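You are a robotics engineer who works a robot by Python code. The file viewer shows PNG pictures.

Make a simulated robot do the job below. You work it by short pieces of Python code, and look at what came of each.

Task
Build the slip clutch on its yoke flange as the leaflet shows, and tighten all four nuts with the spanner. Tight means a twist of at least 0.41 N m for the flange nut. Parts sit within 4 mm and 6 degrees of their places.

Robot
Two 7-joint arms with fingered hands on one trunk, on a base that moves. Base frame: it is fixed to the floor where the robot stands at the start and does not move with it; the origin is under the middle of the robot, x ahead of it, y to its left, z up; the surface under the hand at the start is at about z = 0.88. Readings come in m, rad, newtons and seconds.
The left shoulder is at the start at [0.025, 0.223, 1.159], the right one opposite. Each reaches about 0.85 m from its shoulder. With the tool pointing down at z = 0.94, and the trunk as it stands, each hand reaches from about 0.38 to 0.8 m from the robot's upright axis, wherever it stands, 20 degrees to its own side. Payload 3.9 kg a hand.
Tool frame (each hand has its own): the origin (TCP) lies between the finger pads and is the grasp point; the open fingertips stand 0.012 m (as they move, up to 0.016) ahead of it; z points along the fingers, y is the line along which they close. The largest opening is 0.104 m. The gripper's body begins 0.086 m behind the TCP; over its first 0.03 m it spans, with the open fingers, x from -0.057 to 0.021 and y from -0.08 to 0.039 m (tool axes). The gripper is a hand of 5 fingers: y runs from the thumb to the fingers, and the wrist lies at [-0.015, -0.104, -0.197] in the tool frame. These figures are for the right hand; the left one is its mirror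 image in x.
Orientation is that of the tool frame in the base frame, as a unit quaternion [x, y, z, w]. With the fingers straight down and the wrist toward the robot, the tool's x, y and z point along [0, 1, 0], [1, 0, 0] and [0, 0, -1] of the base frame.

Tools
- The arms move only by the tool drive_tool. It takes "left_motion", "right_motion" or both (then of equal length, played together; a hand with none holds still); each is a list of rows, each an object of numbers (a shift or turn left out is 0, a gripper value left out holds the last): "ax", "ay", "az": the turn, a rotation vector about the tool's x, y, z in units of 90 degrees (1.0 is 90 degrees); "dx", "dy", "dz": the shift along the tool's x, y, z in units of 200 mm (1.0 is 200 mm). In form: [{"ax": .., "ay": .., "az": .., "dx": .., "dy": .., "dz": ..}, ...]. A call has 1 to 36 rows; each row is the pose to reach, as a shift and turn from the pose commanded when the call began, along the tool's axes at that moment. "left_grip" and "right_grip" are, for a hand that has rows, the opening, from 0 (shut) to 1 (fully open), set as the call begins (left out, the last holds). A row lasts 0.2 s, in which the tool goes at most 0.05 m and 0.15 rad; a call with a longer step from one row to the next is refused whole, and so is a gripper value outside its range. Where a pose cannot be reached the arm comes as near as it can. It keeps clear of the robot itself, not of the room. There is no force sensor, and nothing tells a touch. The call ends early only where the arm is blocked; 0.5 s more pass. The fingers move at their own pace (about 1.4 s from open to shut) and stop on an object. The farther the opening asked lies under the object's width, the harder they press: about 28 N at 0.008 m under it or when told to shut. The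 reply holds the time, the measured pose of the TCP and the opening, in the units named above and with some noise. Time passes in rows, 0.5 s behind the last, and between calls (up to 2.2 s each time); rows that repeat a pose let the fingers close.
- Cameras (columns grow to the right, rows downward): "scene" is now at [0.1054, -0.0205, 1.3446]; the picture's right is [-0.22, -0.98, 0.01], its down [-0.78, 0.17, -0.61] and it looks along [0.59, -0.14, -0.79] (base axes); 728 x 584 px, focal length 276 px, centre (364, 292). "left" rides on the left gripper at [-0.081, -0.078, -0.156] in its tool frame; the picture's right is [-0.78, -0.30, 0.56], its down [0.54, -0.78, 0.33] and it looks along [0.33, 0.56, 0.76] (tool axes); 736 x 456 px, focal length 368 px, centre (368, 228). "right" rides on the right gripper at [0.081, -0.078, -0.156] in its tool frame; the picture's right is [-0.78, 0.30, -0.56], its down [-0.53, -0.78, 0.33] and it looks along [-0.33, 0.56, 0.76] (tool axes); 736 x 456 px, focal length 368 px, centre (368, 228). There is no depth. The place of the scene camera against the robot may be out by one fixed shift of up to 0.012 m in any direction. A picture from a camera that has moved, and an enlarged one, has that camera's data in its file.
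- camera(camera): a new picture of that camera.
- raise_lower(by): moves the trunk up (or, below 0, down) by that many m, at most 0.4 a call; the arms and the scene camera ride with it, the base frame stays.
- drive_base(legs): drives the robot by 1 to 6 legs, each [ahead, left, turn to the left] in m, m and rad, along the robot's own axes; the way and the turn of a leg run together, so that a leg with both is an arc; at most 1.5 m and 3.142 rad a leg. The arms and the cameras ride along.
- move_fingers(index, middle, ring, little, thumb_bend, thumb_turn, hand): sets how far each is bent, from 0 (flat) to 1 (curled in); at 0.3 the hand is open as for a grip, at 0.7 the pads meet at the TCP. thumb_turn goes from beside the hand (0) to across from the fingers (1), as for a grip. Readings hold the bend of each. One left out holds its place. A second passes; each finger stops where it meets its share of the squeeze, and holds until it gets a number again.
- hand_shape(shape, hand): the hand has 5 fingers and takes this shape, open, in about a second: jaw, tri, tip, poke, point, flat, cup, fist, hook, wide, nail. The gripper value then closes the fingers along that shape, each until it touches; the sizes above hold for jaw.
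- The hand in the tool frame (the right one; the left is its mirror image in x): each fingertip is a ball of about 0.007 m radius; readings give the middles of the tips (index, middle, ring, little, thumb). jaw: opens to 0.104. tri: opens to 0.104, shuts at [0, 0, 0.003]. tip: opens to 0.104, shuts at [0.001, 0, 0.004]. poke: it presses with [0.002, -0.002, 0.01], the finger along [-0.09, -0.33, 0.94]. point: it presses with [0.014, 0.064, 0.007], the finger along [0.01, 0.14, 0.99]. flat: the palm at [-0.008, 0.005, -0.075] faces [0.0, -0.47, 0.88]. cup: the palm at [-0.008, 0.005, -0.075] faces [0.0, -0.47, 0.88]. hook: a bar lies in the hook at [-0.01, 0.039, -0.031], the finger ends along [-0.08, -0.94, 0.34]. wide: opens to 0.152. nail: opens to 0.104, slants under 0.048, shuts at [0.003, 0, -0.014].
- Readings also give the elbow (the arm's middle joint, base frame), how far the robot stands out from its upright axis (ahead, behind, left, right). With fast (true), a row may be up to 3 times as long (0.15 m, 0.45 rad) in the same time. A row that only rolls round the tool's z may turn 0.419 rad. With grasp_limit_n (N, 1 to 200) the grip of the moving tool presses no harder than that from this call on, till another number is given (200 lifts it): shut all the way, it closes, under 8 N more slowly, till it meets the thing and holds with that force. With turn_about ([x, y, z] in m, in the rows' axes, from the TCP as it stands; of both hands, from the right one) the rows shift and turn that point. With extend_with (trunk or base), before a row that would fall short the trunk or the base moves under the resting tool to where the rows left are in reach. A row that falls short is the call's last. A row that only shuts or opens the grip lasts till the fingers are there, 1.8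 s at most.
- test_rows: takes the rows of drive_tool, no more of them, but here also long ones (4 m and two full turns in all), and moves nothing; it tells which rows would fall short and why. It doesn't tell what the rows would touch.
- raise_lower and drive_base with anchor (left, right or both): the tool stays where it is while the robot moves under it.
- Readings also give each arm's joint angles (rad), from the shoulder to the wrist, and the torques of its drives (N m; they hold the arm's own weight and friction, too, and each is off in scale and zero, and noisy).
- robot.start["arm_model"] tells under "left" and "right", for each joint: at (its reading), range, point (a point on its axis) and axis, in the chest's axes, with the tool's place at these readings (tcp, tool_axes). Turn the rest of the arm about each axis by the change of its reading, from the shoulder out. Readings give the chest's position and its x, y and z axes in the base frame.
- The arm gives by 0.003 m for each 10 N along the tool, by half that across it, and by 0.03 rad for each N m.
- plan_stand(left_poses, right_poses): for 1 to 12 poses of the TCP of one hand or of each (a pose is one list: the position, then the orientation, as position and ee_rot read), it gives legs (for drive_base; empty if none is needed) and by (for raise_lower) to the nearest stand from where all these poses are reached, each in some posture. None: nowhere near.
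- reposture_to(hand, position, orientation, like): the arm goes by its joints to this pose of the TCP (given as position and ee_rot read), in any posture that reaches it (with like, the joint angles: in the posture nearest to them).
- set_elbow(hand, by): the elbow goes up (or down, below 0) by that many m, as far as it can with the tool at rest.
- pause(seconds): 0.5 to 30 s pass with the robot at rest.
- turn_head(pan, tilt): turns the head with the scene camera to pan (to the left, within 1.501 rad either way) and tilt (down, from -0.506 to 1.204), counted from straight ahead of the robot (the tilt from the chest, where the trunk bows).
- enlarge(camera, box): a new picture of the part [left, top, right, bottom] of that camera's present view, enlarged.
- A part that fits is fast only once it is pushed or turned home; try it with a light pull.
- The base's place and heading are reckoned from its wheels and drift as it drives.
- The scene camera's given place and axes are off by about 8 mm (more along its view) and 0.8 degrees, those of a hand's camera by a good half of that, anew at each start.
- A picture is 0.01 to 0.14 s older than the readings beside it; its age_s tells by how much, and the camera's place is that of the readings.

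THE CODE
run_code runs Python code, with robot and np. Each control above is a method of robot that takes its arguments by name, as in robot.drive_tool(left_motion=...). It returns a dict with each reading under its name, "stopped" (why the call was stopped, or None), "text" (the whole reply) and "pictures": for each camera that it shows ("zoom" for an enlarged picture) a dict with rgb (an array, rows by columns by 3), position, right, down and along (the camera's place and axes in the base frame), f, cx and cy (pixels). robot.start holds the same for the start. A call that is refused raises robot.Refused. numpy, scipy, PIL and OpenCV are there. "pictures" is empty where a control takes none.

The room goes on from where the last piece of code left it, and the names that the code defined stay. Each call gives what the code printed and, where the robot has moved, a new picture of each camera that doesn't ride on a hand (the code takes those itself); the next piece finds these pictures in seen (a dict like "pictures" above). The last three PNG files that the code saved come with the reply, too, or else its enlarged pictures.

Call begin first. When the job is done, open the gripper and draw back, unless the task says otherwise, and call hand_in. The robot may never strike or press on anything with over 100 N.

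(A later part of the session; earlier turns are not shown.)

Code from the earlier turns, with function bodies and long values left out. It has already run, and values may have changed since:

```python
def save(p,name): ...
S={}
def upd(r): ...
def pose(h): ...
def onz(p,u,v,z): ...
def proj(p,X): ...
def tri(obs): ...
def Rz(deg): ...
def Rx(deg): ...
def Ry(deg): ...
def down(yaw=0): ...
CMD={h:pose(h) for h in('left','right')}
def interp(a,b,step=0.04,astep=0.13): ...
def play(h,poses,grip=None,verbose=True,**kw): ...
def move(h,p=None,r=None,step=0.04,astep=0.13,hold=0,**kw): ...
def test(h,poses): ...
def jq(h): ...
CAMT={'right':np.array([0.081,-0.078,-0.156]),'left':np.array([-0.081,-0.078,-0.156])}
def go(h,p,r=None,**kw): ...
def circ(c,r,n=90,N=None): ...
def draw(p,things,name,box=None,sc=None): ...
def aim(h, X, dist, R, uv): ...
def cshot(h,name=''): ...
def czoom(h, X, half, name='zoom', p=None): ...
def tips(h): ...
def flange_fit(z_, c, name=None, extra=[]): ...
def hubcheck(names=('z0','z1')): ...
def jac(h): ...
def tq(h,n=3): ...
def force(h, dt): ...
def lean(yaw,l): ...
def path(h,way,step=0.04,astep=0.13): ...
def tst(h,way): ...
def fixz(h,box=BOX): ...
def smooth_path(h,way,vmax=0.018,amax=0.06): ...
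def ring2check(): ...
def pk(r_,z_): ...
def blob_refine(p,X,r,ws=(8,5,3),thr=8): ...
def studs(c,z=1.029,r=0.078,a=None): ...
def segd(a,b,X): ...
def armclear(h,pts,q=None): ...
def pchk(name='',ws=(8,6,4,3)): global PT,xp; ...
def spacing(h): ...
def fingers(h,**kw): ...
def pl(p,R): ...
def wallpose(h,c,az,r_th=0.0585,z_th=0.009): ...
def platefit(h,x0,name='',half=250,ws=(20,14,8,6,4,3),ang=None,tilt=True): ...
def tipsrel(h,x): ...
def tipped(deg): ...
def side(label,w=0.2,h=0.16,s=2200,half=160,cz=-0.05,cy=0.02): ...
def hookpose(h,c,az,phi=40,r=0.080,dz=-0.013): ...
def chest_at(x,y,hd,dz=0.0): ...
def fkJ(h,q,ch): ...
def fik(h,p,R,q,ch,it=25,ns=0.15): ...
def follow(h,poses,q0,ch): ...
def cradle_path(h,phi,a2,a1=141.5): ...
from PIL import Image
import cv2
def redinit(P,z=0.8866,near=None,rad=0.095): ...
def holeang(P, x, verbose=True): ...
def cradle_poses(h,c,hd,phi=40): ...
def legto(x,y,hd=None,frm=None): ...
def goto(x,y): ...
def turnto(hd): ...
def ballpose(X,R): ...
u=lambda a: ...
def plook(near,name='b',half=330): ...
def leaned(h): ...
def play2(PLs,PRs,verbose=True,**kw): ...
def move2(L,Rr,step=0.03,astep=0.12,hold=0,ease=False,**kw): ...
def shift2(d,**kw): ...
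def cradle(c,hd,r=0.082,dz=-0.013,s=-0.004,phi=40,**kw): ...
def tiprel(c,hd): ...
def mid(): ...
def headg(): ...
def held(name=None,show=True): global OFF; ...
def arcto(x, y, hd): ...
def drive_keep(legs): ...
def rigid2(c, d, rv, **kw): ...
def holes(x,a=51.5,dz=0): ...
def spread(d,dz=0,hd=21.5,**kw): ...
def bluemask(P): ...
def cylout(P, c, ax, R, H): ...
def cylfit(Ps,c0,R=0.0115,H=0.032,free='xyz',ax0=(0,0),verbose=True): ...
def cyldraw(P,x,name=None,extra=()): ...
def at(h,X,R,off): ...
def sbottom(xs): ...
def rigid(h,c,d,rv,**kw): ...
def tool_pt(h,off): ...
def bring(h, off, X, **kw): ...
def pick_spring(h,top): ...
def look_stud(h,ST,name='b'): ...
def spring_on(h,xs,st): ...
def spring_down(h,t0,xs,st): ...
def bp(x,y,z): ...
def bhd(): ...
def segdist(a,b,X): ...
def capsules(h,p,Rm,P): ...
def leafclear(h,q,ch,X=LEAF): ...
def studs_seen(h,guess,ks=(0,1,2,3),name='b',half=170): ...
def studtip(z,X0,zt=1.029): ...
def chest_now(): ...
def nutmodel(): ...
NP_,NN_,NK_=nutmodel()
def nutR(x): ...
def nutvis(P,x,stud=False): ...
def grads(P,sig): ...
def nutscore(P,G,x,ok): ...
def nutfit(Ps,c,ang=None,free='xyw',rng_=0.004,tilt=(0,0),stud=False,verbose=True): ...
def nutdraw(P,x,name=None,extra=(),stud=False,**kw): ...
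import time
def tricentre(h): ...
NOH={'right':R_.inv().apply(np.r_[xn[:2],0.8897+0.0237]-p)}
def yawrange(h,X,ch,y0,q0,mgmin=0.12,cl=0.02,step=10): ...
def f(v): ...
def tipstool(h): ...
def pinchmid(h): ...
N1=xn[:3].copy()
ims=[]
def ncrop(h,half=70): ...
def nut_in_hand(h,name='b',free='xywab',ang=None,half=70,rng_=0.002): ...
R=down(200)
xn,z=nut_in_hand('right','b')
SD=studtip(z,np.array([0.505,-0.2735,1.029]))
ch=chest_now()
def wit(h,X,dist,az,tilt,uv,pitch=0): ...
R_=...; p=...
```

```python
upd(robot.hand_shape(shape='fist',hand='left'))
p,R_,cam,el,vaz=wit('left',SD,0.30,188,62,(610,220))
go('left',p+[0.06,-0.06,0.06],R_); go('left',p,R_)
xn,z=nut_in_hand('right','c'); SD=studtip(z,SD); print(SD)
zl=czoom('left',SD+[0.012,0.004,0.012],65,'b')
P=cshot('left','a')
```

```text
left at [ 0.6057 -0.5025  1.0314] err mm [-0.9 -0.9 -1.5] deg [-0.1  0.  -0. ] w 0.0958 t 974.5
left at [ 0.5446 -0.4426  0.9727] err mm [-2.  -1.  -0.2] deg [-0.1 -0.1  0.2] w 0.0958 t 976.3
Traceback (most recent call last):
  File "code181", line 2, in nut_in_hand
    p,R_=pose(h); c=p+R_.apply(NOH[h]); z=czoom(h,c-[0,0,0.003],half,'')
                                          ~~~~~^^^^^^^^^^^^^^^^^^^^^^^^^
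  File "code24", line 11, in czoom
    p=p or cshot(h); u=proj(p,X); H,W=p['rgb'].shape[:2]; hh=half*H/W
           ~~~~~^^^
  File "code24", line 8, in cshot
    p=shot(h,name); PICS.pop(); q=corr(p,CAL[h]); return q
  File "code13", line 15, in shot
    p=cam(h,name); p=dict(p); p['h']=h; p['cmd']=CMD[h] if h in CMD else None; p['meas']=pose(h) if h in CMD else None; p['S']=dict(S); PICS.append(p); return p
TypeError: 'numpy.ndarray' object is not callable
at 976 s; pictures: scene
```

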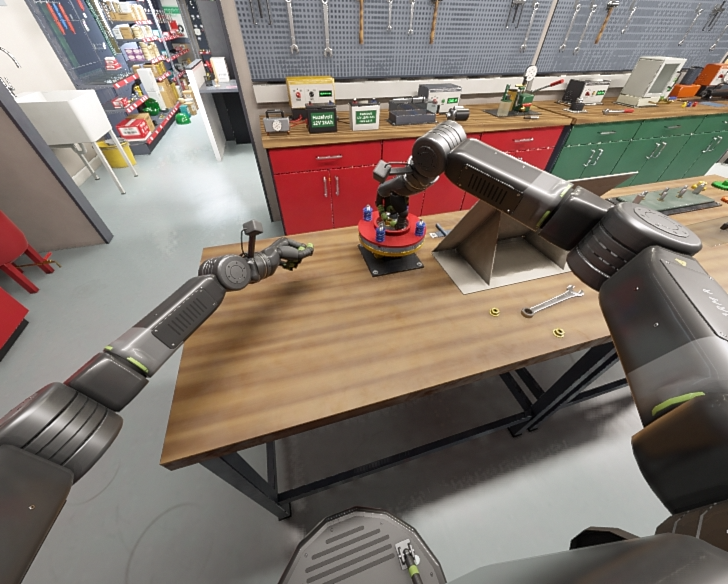

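```python
def cam(c,name=None):
    r=robot.camera(camera=c); upd(r); p=r['pictures'][c]
    if name!='': save(p,(name or c)+'.png')
    return p
xn,z=nut_in_hand('right','c'); SD=studtip(z,SD); print(SD)
zl=czoom('left',SD+[0.012,0.004,0.012],65,'b')
P=cshot('left','a')
```

```text
nut top [ 0.5355 -0.2624  1.0607] corner az 49.6 tilt [ 0.2 -0. ] score 0.544
  in tool mm [  3.9   0.2 -16.5] w 0.0173
[ 0.505 -0.275  1.029]
at 976 s; pictures: c.png, b.png, a.png
```

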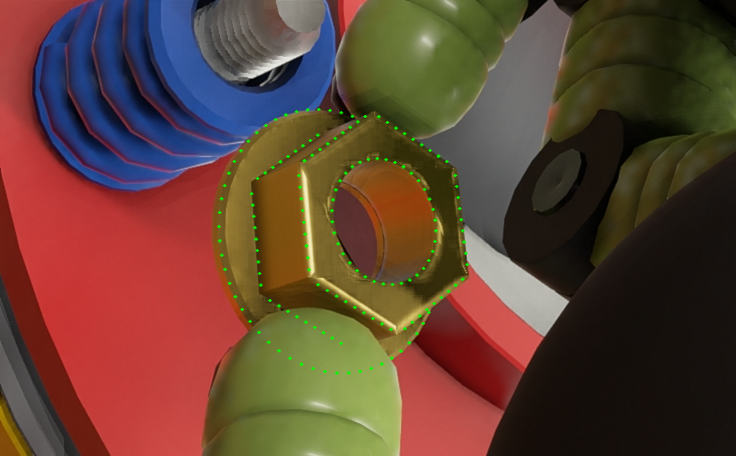

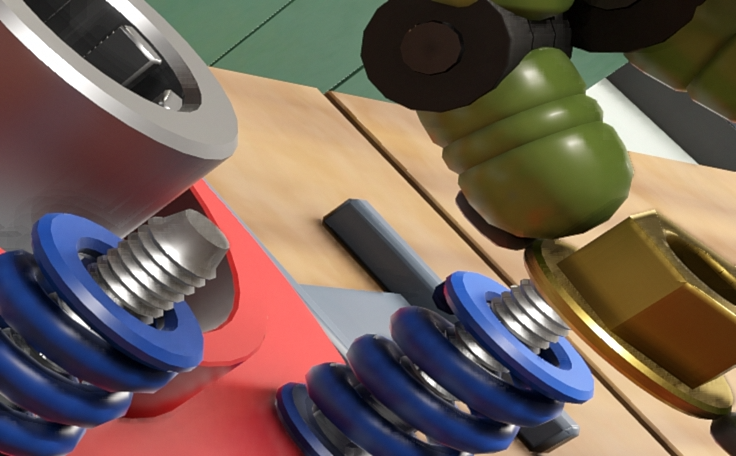

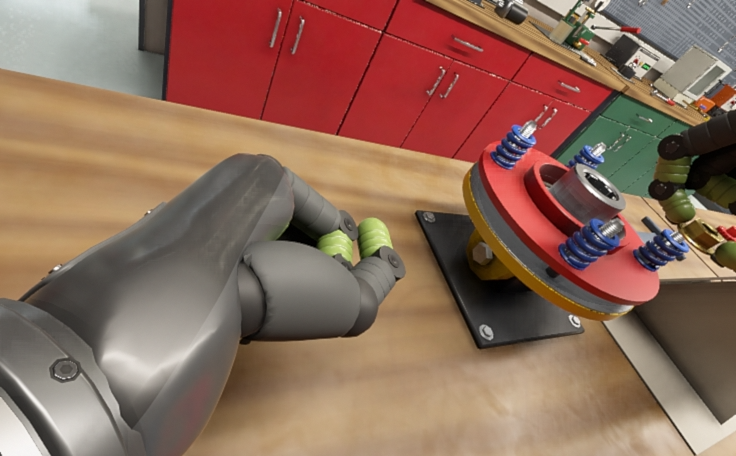

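```python
def upright(P,X,half=0.025,n=500,things=(),hz=None):
    # re-projects a picture to an upright view centred on X; half = half width in m at X
    o=np.array(P['position']); a=np.array(X)-o; a/=np.linalg.norm(a); r_=np.cross(a,[0,0,1]); r_/=np.linalg.norm(r_); d_=np.cross(a,r_)
    hz=hz or half; m=int(n*hz/half); g=(np.arange(n)+0.5)/n*2-1; gv=(np.arange(m)+0.5)/m*2-1
    G=np.array(X)+g[None,:,None]*half*r_+gv[:,None,None]*hz*d_; U=proj(P,G.reshape(-1,3)).reshape(m,n,2)
    im=cv2.remap(P['rgb'],(U[...,0]-0.5).astype(np.float32),(U[...,1]-0.5).astype(np.float32),cv2.INTER_CUBIC)
    Q=dict(rgb=im,position=o,right=r_,down=d_,along=a,f=np.linalg.norm(np.array(X)-o)*n/(2*half),cx=n/2,cy=m/2)
    if len(things): Q['drawn']=draw(Q,things,None,sc=1)
    return Q
def mosaic(ims,name,cols=3):
    H=max(i.shape[0] for i in ims); W=max(i.shape[1] for i in ims); rows=-(-len(ims)//cols); M=np.zeros((rows*H,min(cols,len(ims))*W,3),np.uint8)
    for k,i in enumerate(ims): M[k//cols*H:k//cols*H+i.shape[0],k%cols*W:k%cols*W+i.shape[1]]=i
    Image.fromarray(M).save(name+'.png')
SDl=studtip(zl,onz(zl,208,232,1.029)); print(SDl)
Xt,e=tri([(z,*proj(z,SD)),(zl,*proj(zl,SDl))]); print('stud tri',Xt,e)
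p,R_=pose('right'); NOH['right']=R_.inv().apply(xn[:3]-p)
move('right',CMD['right'][0]+np.r_[SD[:2],1.029+0.004+0.010]-xn[:3],step=0.006)
xn,z=nut_in_hand('right','c')
zl=czoom('left',SD+[0,0,0.005],65,'')
xl=nutfit([zl],xn[:3],np.degrees(xn[3]),'xywab',rng_=0.003)
Xn,e=tri([(z,*proj(z,xn[:3])),(zl,*proj(zl,xl[:3]))]); print('nut tri',Xn,e,'nut - stud mm',(Xn-Xt)*1000)
Q=upright(zl,SD+[0,0,0.003],0.028,800,[xl[:3]+nutR(xl).apply(NP_[nutvis(zl,xl)]),circ(SDl,0.00325,16)],hz=0.02); mosaic([Q['drawn']],'b')
```

```text
[ 0.508  -0.2757  1.029 ]
stud tri [ 0.5066 -0.275   1.0293] [array([-6.3,  8.3]), array([-1.4, -9.2])]
right at [ 0.5056 -0.273   1.0269] err mm [ 1.1  1.6 -0.4] deg [ 0.1 -0.1  0. ] w 0.0173 t 978.6
nut top [ 0.5063 -0.276   1.0434] corner az 49.5 tilt [-0.1 -0.3] score 0.52
  in tool mm [  3.    0.4 -16.5] w 0.0173
nut top [ 0.5082 -0.277   1.0434] corner az 46.5 tilt [ 1.1 -0.5] score 0.603
nut tri [ 0.507  -0.2759  1.0433] [array([-4. ,  6.5]), array([-1.6, -5.5])] nut - stud mm [ 0.3824 -0.9517 14.0649]
at 979 s; pictures: scene, c.png, b.png
```

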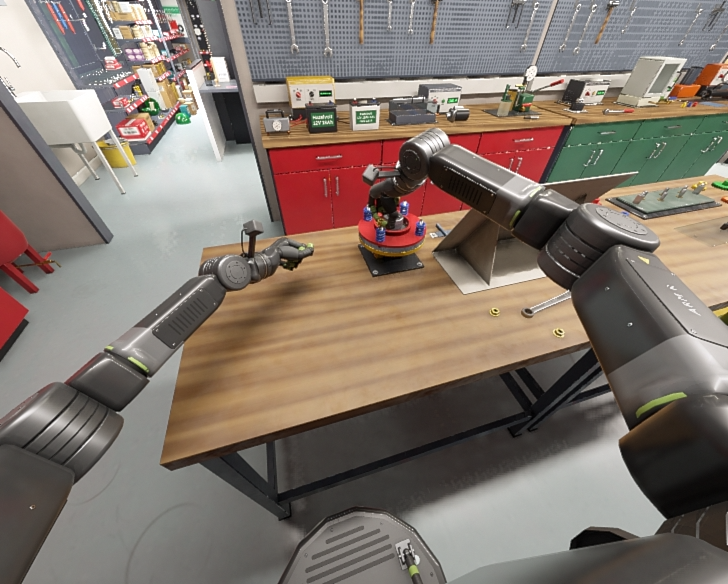

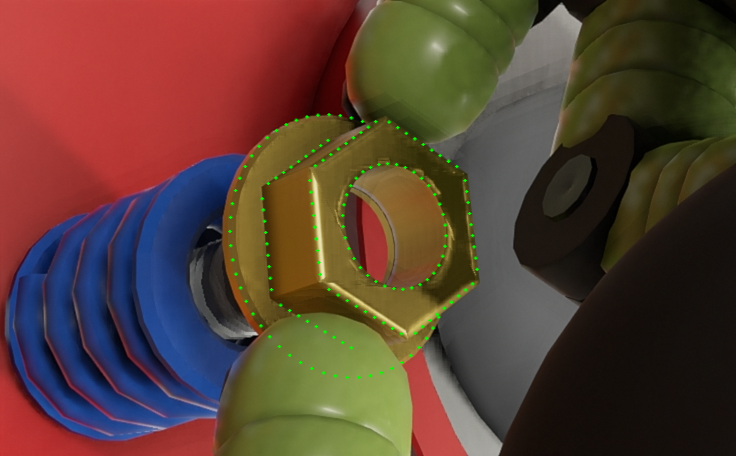

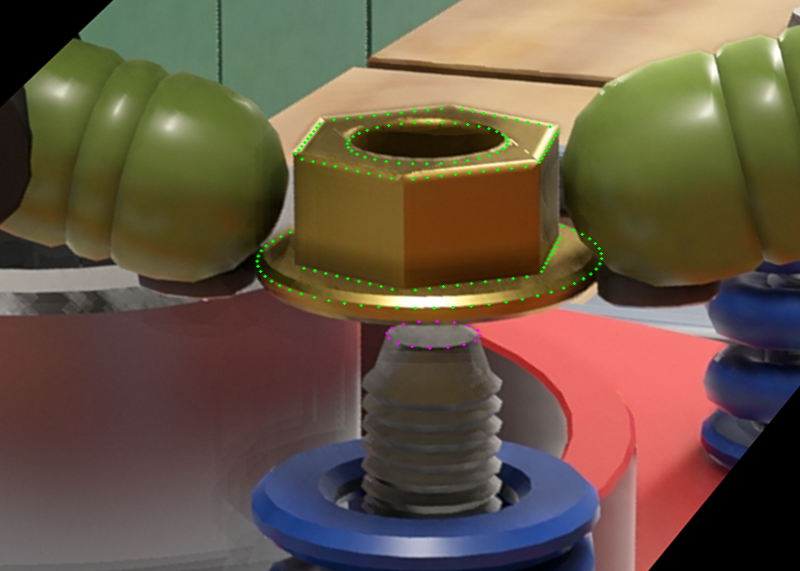

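```python
def sideview(hw='left',X=None,half=0.024,hz=0.018,n=480):
    X=SD+[0,0,0.001] if X is None else X
    zl=czoom(hw,X,62,''); return zl,upright(zl,X,half,n,hz=hz)['rgb']
def side_nut(zl,x0,st,rng_=0.0,ang=None,verbose=True):
    # nut on the stud's axis: fit height and heading (and a side shift)
    best=None; pxmm=np.linalg.norm(proj(zl,st+0.001*np.array(zl['right']))-proj(zl,st)); G=grads(zl,0.4*pxmm)
    for zt in np.arange(1.022,1.046,0.0005):
        for a in np.arange(0,60,6):
            y=np.r_[st[:2],zt,np.radians(a),0,0]; s=nutscore(zl,G,y,nutvis(zl,y,True))
            if best is None or s>best[0]: best=(s,y)
    return nutfit([zl],best[1][:3],np.degrees(best[1][3]),'zw',rng_=0,stud=True,verbose=verbose)
t0=tq('right',3); ims=[]
for d in ([-0.0003,0.0009,-0.004],[0,0,-0.002],[0,0,-0.002],[0,0,-0.0015]):
    move('right',CMD['right'][0]+d,step=0.001,verbose=False)
    F=force('right',tq('right',2)-t0); zl,im=sideview(); ims.append(im); print(CMD['right'][0][2].round(4),F.round(1),S['right_width'],(tipstool('right')[[0,4]]*1000).round(1).tolist()); xl=side_nut(zl,None,SDl)
    if F[2]>2: break
mosaic(ims,'b',2)
```

```text
1.0233 [0.8 0.5 1.1] 0.0173 [[2.5, 14.6, -13.0], [2.0, -19.0, -14.1]]
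nut top [ 0.508  -0.2757  1.0395] corner az 49.7 tilt [0. 0.] score 0.602
1.0213 [0.4 0.3 0.4] 0.0173 [[2.5, 14.6, -13.0], [2.0, -19.0, -14.1]]
nut top [ 0.508  -0.2757  1.0374] corner az 53.8 tilt [0. 0.] score 0.572
1.0193 [0.7 0.5 0.6] 0.0173 [[2.5, 14.6, -13.0], [2.0, -19.0, -14.1]]
nut top [ 0.508  -0.2757  1.0358] corner az 55.7 tilt [0. 0.] score 0.538
1.0178 [1.8 1.3 2.4] 0.0174 [[2.4, 16.2, -13.0], [2.0, -18.4, -15.3]]
nut top [ 0.508  -0.2757  1.0341] corner az 47.5 tilt [0. 0.] score 0.589
at 985 s; pictures: scene, b.png
```

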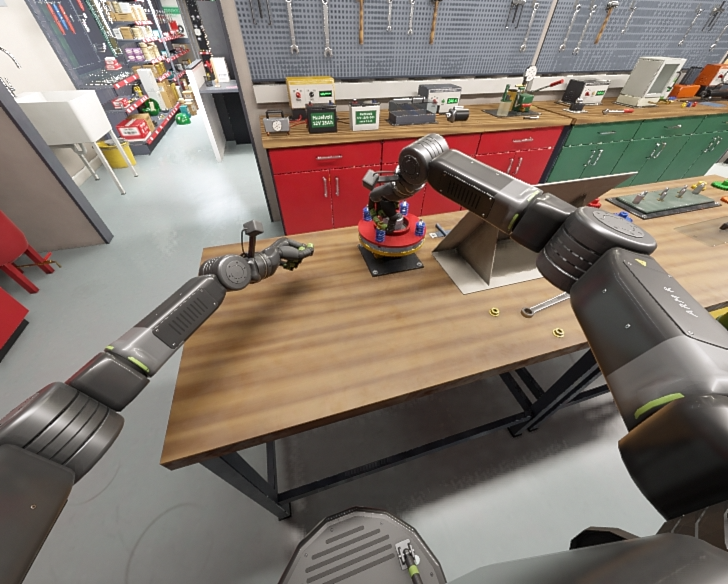

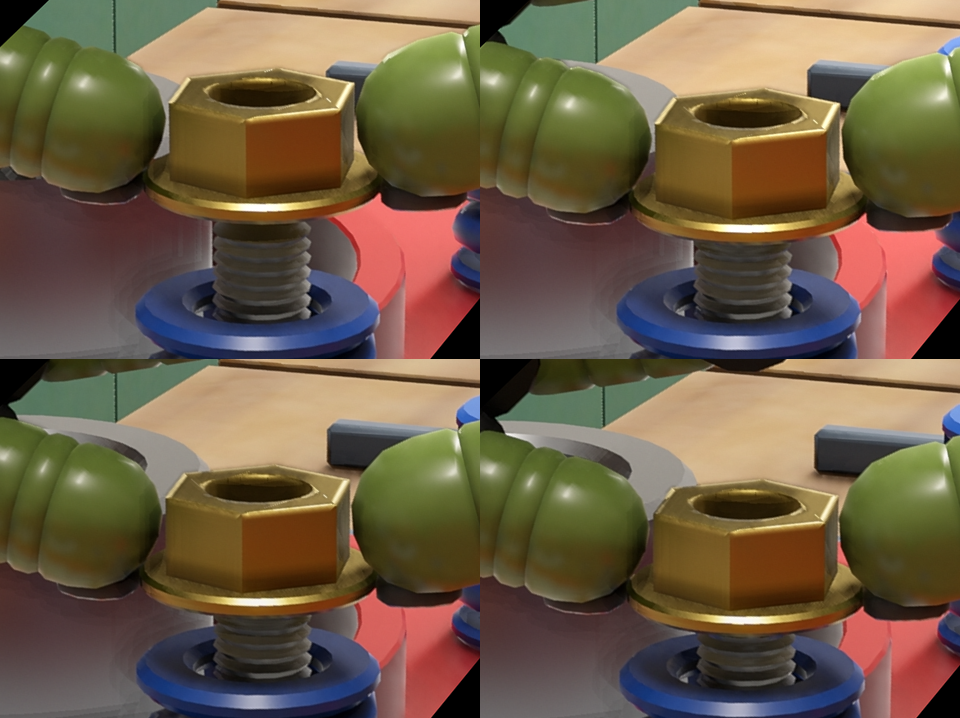

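```python
def turn_poses(h,off,deg,dz=0,astep=6):
    p0,R0_=CMD[h]; c=p0+R0_.apply(off); n=int(np.ceil(abs(deg)/astep)); out=[]
    for i in range(1,n+1):
        Rn=Rz(deg*i/n)*R0_; out.append((c+[0,0,dz*i/n]-Rn.apply(off),Rn))
    return out
ps=turn_poses('right',NOH['right'],-80,-0.0004,4)
print(test('right',ps).split('\n')[0])
ims=[]
for part in (ps[:10],ps[10:]):
    play('right',part); zl,im=sideview(); ims.append(im); xl=side_nut(zl,None,SDl); print(S['right_width'],(tipstool('right')[[0,4]]*1000).round(1).tolist())
xn,z=nut_in_hand('right','c')
mosaic(ims,'b',2)
```

```text
every row is in reach
right at [ 0.5059 -0.2719  1.0188] err mm [-0.9  2.   1.2] deg [-0.3  0.4  0.2] w 0.0177 t 987.3
nut top [ 0.508  -0.2757  1.0458] corner az 10.5 tilt [0. 0.] score 0.381
0.0177 [[2.4, 16.2, -13.0], [0.7, -17.6, -15.4]]
right at [ 0.5083 -0.2725  1.0184] err mm [-0.5  3.1  1. ] deg [ 0.2  0.3 -0.1] w 0.0177 t 989.6
nut top [ 0.508  -0.2757  1.0238] corner az 3.7 tilt [0. 0.] score 0.3
0.0177 [[2.6, 17.1, -13.7], [1.7, -16.8, -15.1]]
nut top [ 0.5054 -0.2735  1.0349] corner az 31.3 tilt [0.4 0.5] score 0.567
  in tool mm [  3.1   0.6 -16.5] w 0.0177
at 990 s; pictures: scene, c.png, b.png
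```

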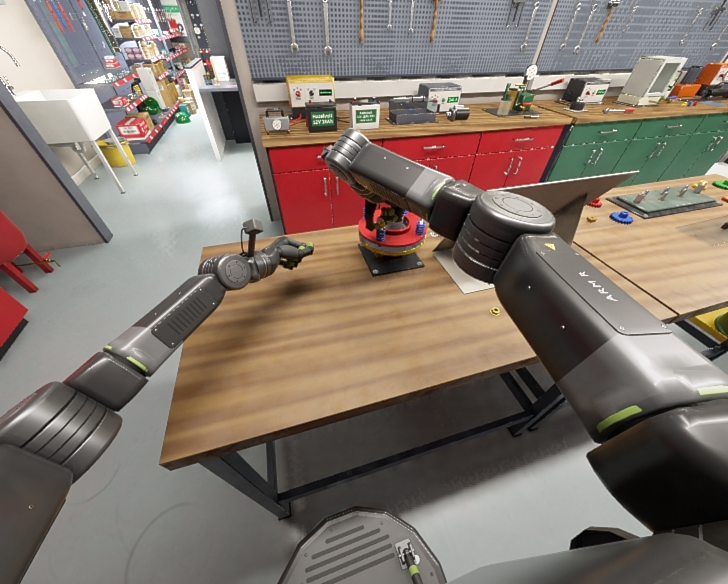

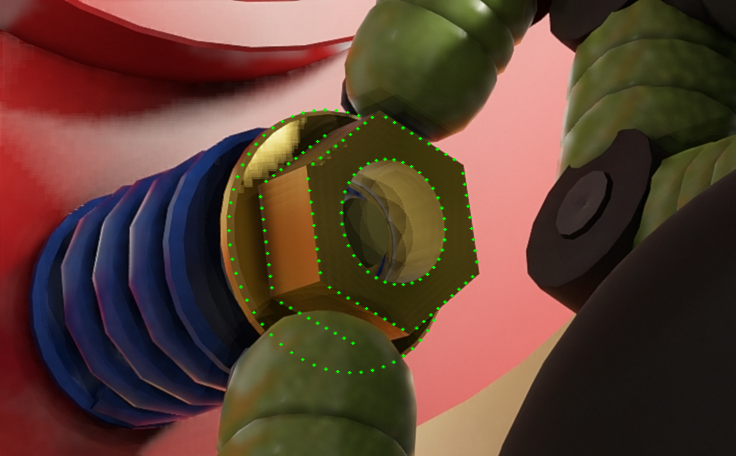

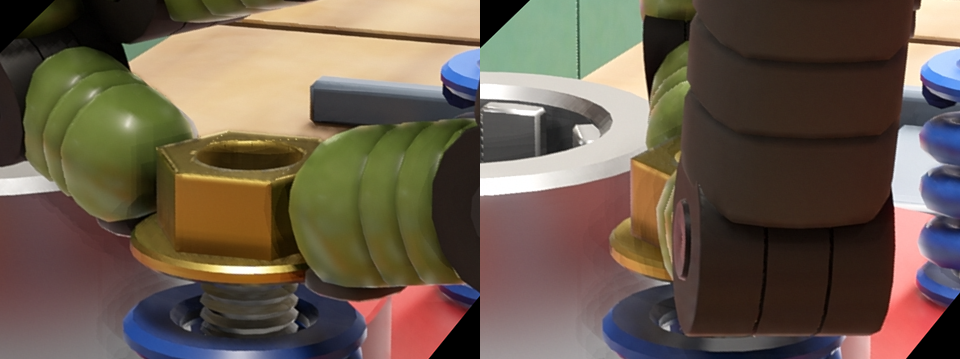

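```python
move('right',grip=0.36,hold=1)
ps=turn_poses('right',NOH['right'],90,0,7); print(test('right',ps).split('\n')[0]); play('right',ps)
zl,im=sideview(n=800); mosaic([im],'b')
xn,z=nut_in_hand('right','c',free='xyw')
```

```text
right at [ 0.5095 -0.2746  1.0168] err mm [ 0.7  1.  -0.6] deg [-0.   0.1  0.1] w 0.0372 t 991.2
every row is in reach
right at [ 0.5039 -0.2729  1.0159] err mm [ 0.3  1.1 -1.5] deg [-0.1 -0.1 -0.1] w 0.0372 t 994.3
nut top [ 0.5056 -0.2741  1.0324] corner az 29.8 tilt [0. 0.] score 0.631
  in tool mm [  1.9  -0.9 -16.5] w 0.0372
at 994 s; pictures: scene, b.png, c.png
```

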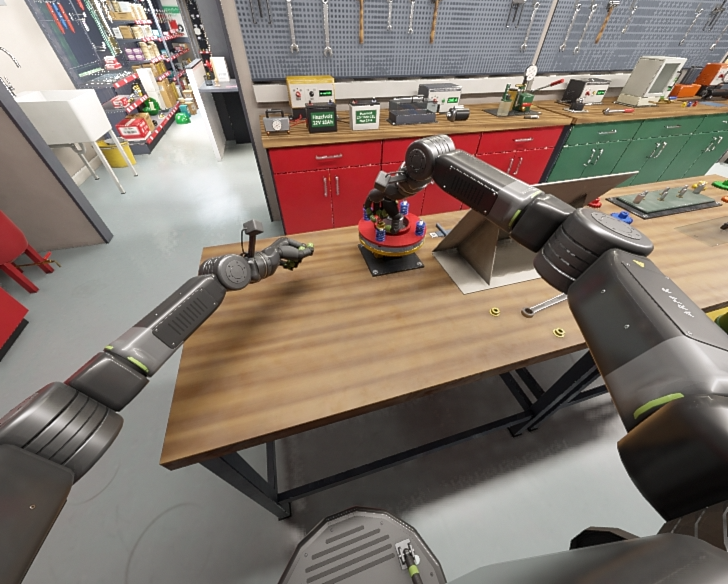

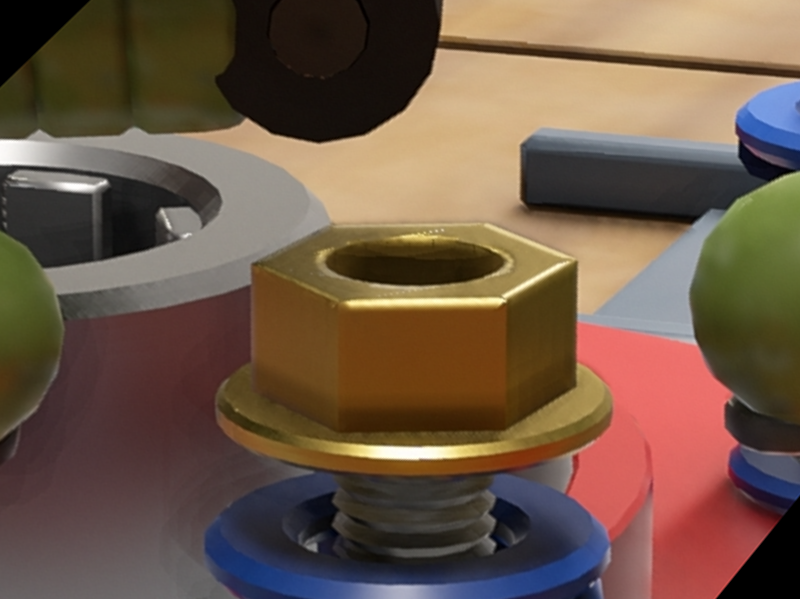

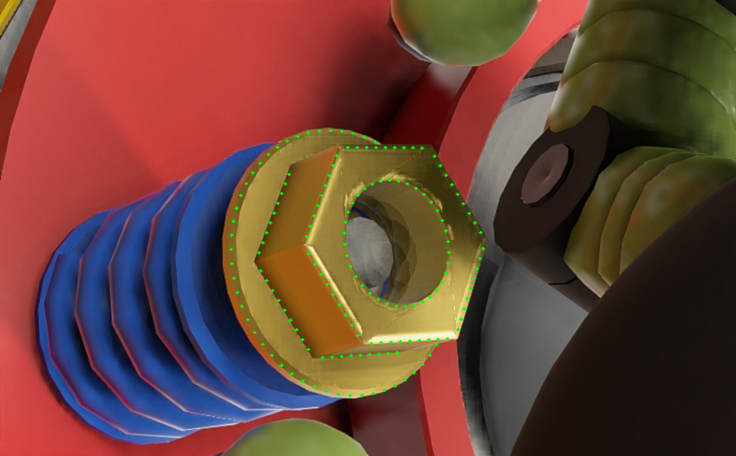

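```python
def yawof(h):
    v=CMD[h][1].apply([0,1,0]); return np.degrees(np.arctan2(v[1],v[0]))%360
def stroke(h,y_hi,y_lo,dz=-0.0005,lim=6):
    y=yawof(h)
    if abs(y-y_hi)>0.5: play(h,turn_poses(h,NOH[h],y_hi-y,0,8),verbose=False)
    move(h,grip=0.0,grasp_limit_n=lim,hold=1,verbose=False); w=S[h+'_width']
    play(h,turn_poses(h,NOH[h],y_lo-y_hi,dz,6),verbose=False); w2=S[h+'_width']
    move(h,grip=0.34,verbose=False)
    return w,w2
print(test('right',turn_poses('right',NOH['right'],30,0,6)).split('\n')[0])
zl0,im0=sideview(); ims=[im0]
t_=time.time()
for i in range(3):
    print(stroke('right',235,115),S['t'])
    play('right',turn_poses('right',NOH['right'],205-yawof('right'),0,8),verbose=False)
    zl,im=sideview(); ims.append(im); xn,z=nut_in_hand('right','c',free='xyw')
print(time.time()-t_); mosaic(ims,'b',2)
```

```text
every row is in reach
(0.0171, 0.0169) 1003.6
nut top [ 0.5057 -0.2736  1.0337] corner az 33.7 tilt [0. 0.] score 0.655
  in tool mm [  2.4  -1.  -16.5] w 0.0357
(0.0157, 0.0164) 1016.2
nut top [ 0.5061 -0.2741  1.0334] corner az 34.4 tilt [0. 0.] score 0.664
  in tool mm [  4.1  -0.9 -16.5] w 0.0355
(0.0158, 0.0159) 1029.4
nut top [ 0.5047 -0.2743  1.0324] corner az 34.1 tilt [0. 0.] score 0.638
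  in tool mm [  1.7  -0.7 -16.5] w 0.0359
56.20377993583679
at 1033 s; pictures: scene, c.png, b.png
```

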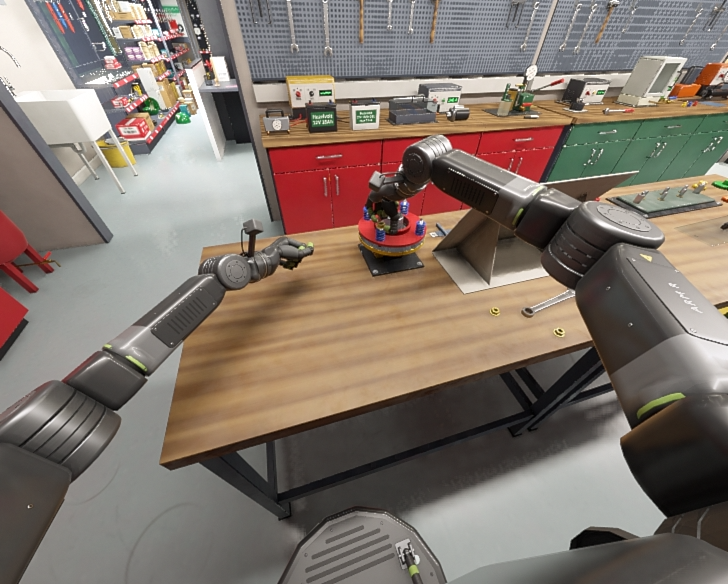

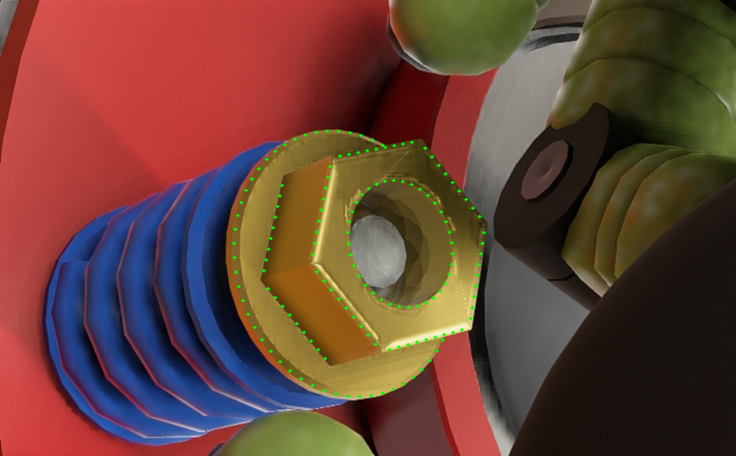

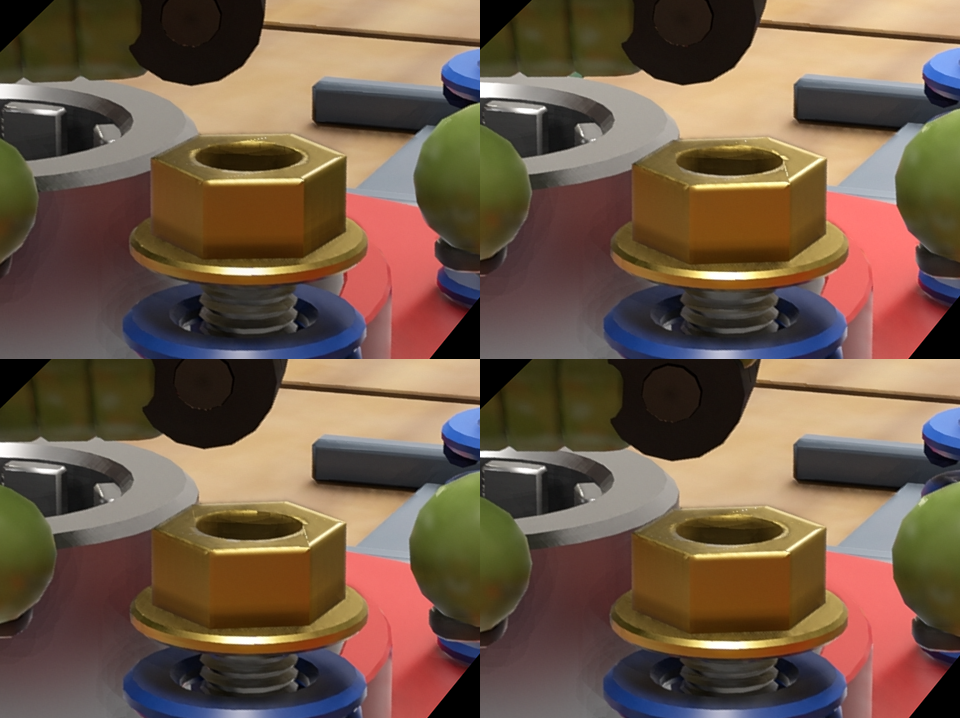

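```python
ims=[]
for i in range(8):
    print(stroke('right',235,115),S['t'])
    if i in (3,7):
        play('right',turn_poses('right',NOH['right'],205-yawof('right'),0,8),verbose=False)
        zl,im=sideview(X=SD-[0,0,0.005]); ims.append(im); xn,z=nut_in_hand('right','c',free='xyw')
mosaic(ims,'b',2)
```

```text
(0.0166, 0.0177) 1042.6
(0.0168, 0.0171) 1054.1
(0.0159, 0.0162) 1065.4
(0.0165, 0.017) 1076.9
nut top [ 0.5064 -0.2735  1.031 ] corner az 37.9 tilt [0. 0.] score 0.634
  in tool mm [  3.3  -1.1 -16.5] w 0.036
(0.0156, 0.0155) 1089.9
(0.0158, 0.0159) 1101.2
(0.0163, 0.0158) 1112.5
(0.016, 0.0165) 1125.5
nut top [ 0.5082 -0.2745  1.0272] corner az 37.3 tilt [0. 0.] score 0.473
  in tool mm [  3.2  -2.1 -16.5] w 0.0351
at 1129 s; pictures: scene, c.png, b.png
```

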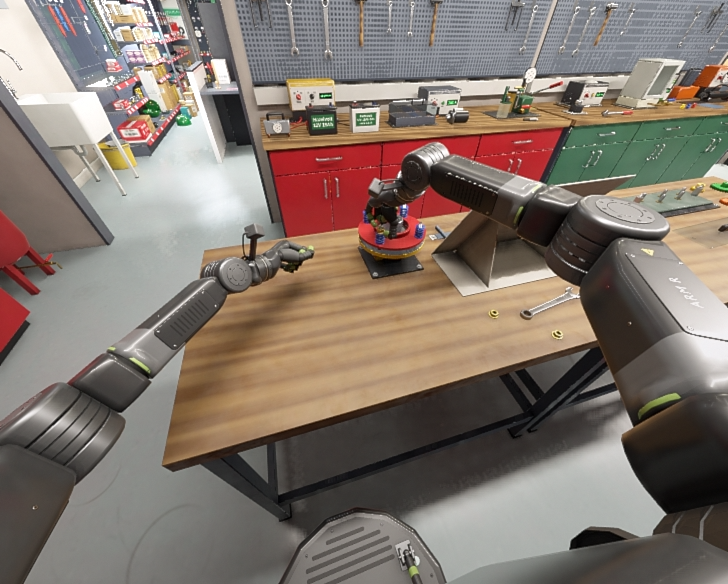

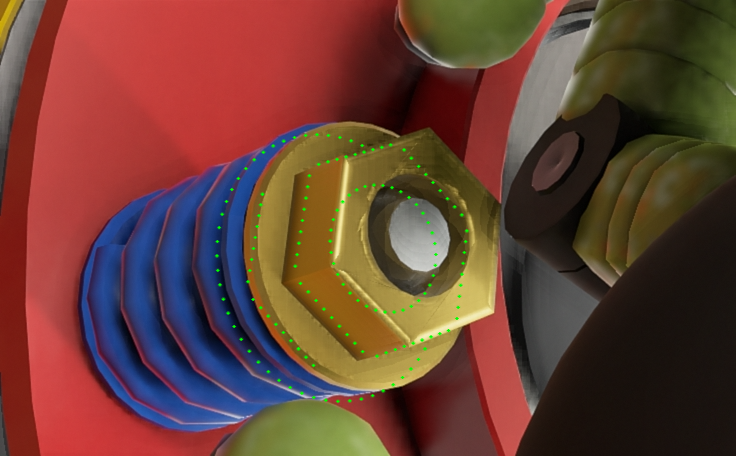

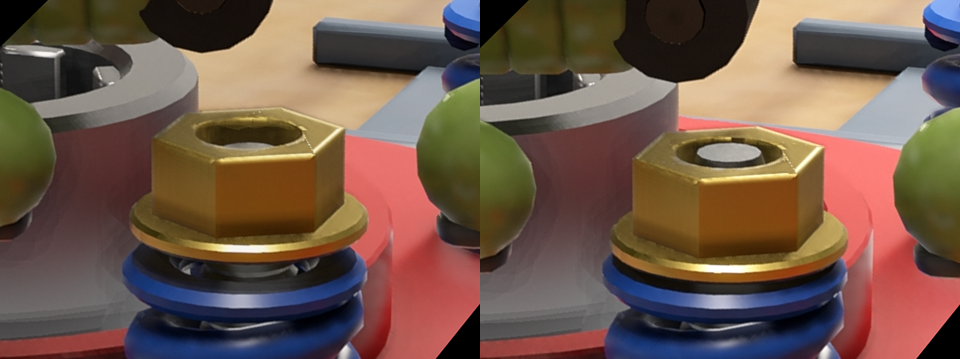

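```python
def nut_on_stud(h,st,zt,name='c',verbose=True):
    z=czoom(h,np.r_[st[:2],zt-0.003],70,''); x=nutfit([z],np.r_[st[:2],zt],None,'xyw',rng_=0.0035,stud=True,verbose=verbose); nutdraw(z,x,name,stud=True); return x,z
move('right',CMD['right'][0]+[0,0,0.003])
xn,z=nut_on_stud('right',SD,1.029); print((pinchmid('right')-xn[:3])*1000)
ims=[]
for i in range(4):
    print(stroke('right',230,120,dz=-0.0003),S['t'])
    play('right',turn_poses('right',NOH['right'],205-yawof('right'),0,8),verbose=False)
    zl,im=sideview(X=SD-[0,0,0.005]); ims.append(im); xn,z=nut_on_stud('right',SD,1.028)
mosaic(ims,'b',2)
```

```text
right at [ 0.5041 -0.2741  1.0146] err mm [ 0.2 -0.3 -0.3] deg [-0.1  0.1  0.1] w 0.0351 t 1129.7
nut top [ 0.5074 -0.2747  1.029 ] corner az 40.6 tilt [0. 0.] score 0.69
[-1.9229 -1.2602 -0.4483]
(0.0146, 0.0132) 1139.3
nut top [ 0.5053 -0.2739  1.028 ] corner az 52.2 tilt [0. 0.] score 0.611
(0.014, 0.0125) 1151.4
nut top [ 0.5065 -0.2737  1.028 ] corner az 32.7 tilt [0. 0.] score 0.655
(0.0125, 0.0126) 1163.0
nut top [ 0.5045 -0.2739  1.028 ] corner az 46.1 tilt [0. 0.] score 0.617
(0.0137, 0.013) 1175.8
nut top [ 0.5055 -0.274   1.028 ] corner az 8.8 tilt [0. 0.] score 0.684
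at 1178 s; pictures: scene, c.png, b.png
```

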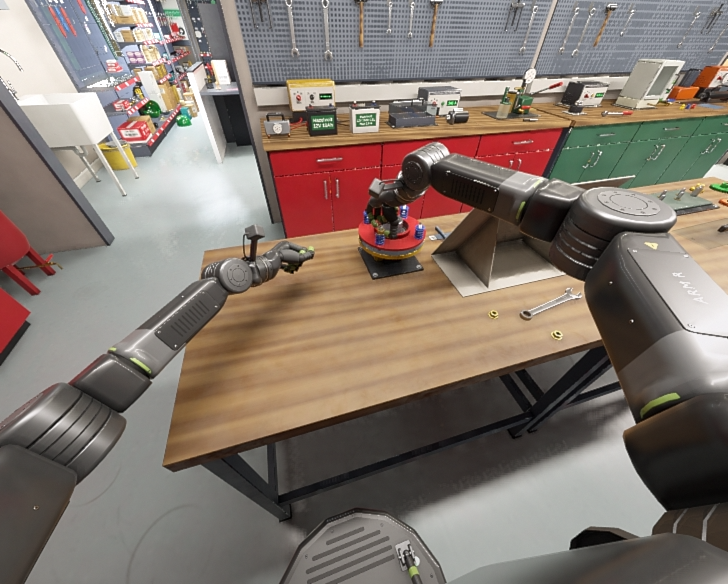

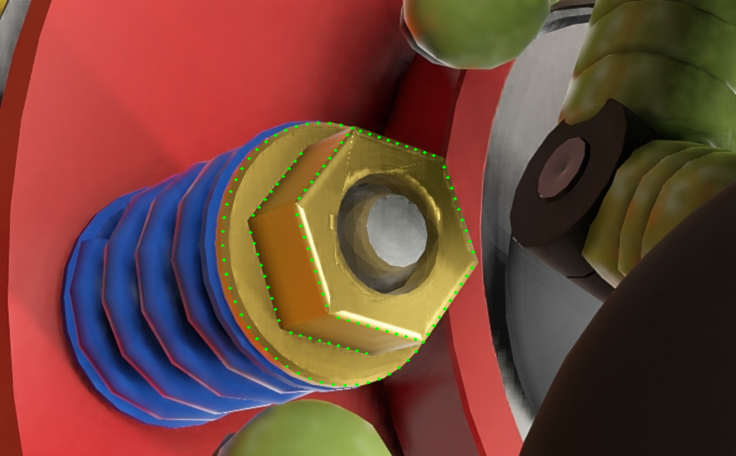

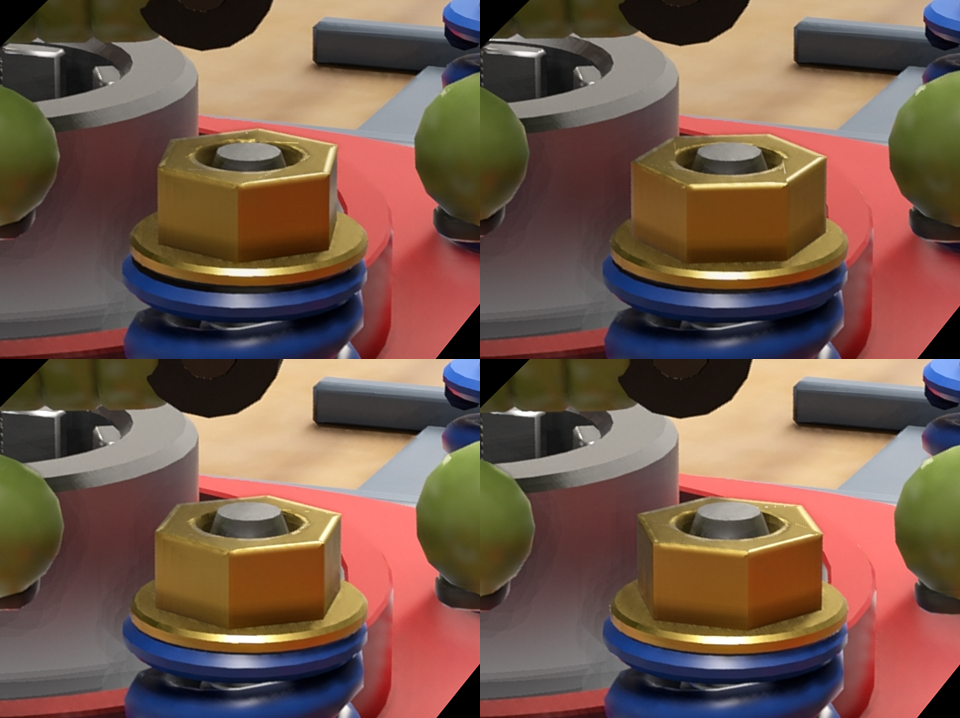

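```python
ims=[]
for i in range(2):
    print(stroke('right',230,140,dz=-0.0001),S['t'])
    play('right',turn_poses('right',NOH['right'],205-yawof('right'),0,8),verbose=False)
    zl,im=sideview(X=SD-[0,0,0.005],n=720); ims.append(im); xn,z=nut_on_stud('right',SD,1.0275)
mosaic(ims,'b',2)
```

```text
(0.0117, 0.0103) 1187.6
nut top [ 0.5066 -0.2745  1.0275] corner az 51.9 tilt [0. 0.] score 0.636
(0.0129, 0.0119) 1198.6
nut top [ 0.5056 -0.2748  1.0275] corner az 41.8 tilt [0. 0.] score 0.667
at 1201 s; pictures: scene, c.png, b.png
```

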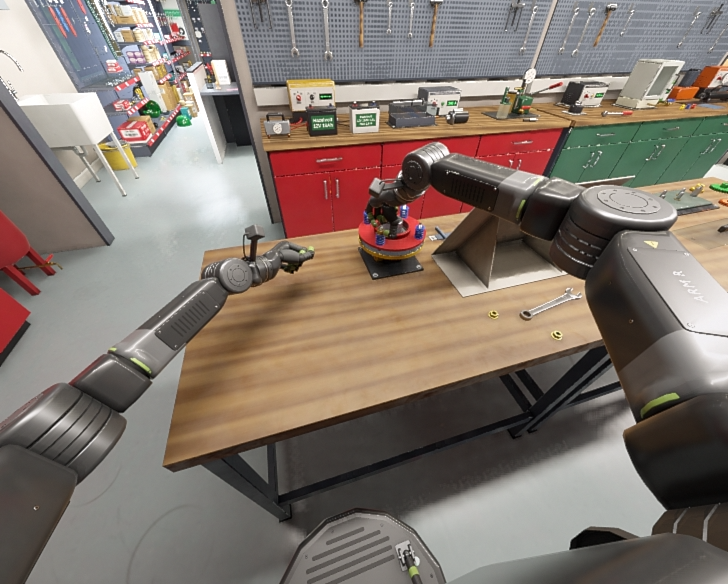

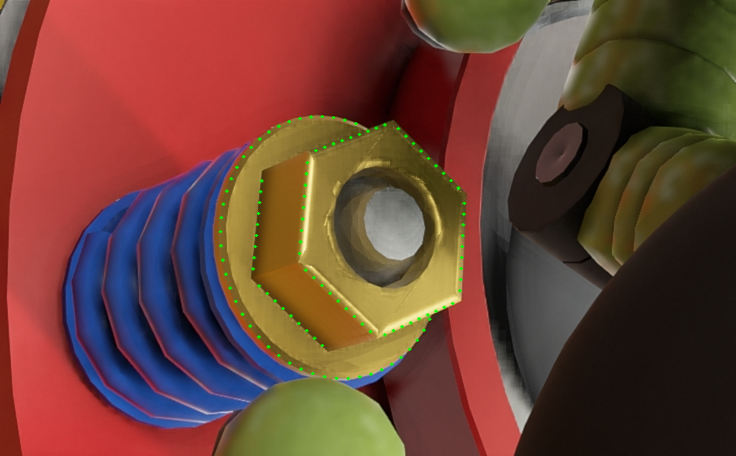

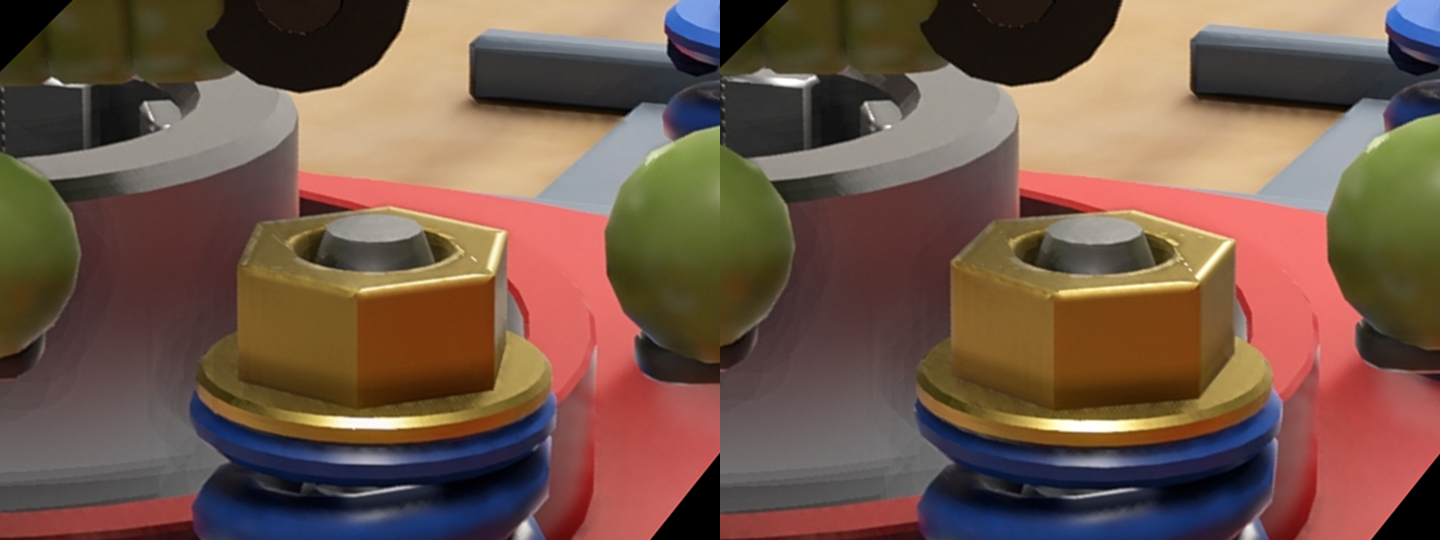

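```python
ims=[]
for i in range(2):
    print(stroke('right',230,190,dz=0),S['t'])
    play('right',turn_poses('right',NOH['right'],205-yawof('right'),0,8),verbose=False)
    zl,im=sideview(X=SD-[0,0,0.005],n=720); ims.append(im); xn,z=nut_on_stud('right',SD,1.0275)
mosaic(ims,'b',2)
```

```text
(0.0126, 0.0122) 1207.7
nut top [ 0.5066 -0.2754  1.0275] corner az 41.3 tilt [0. 0.] score 0.667
(0.0141, 0.0127) 1215.6
nut top [ 0.5057 -0.2745  1.0275] corner az 41.3 tilt [0. 0.] score 0.686
at 1217 s; pictures: scene, c.png, b.png
```

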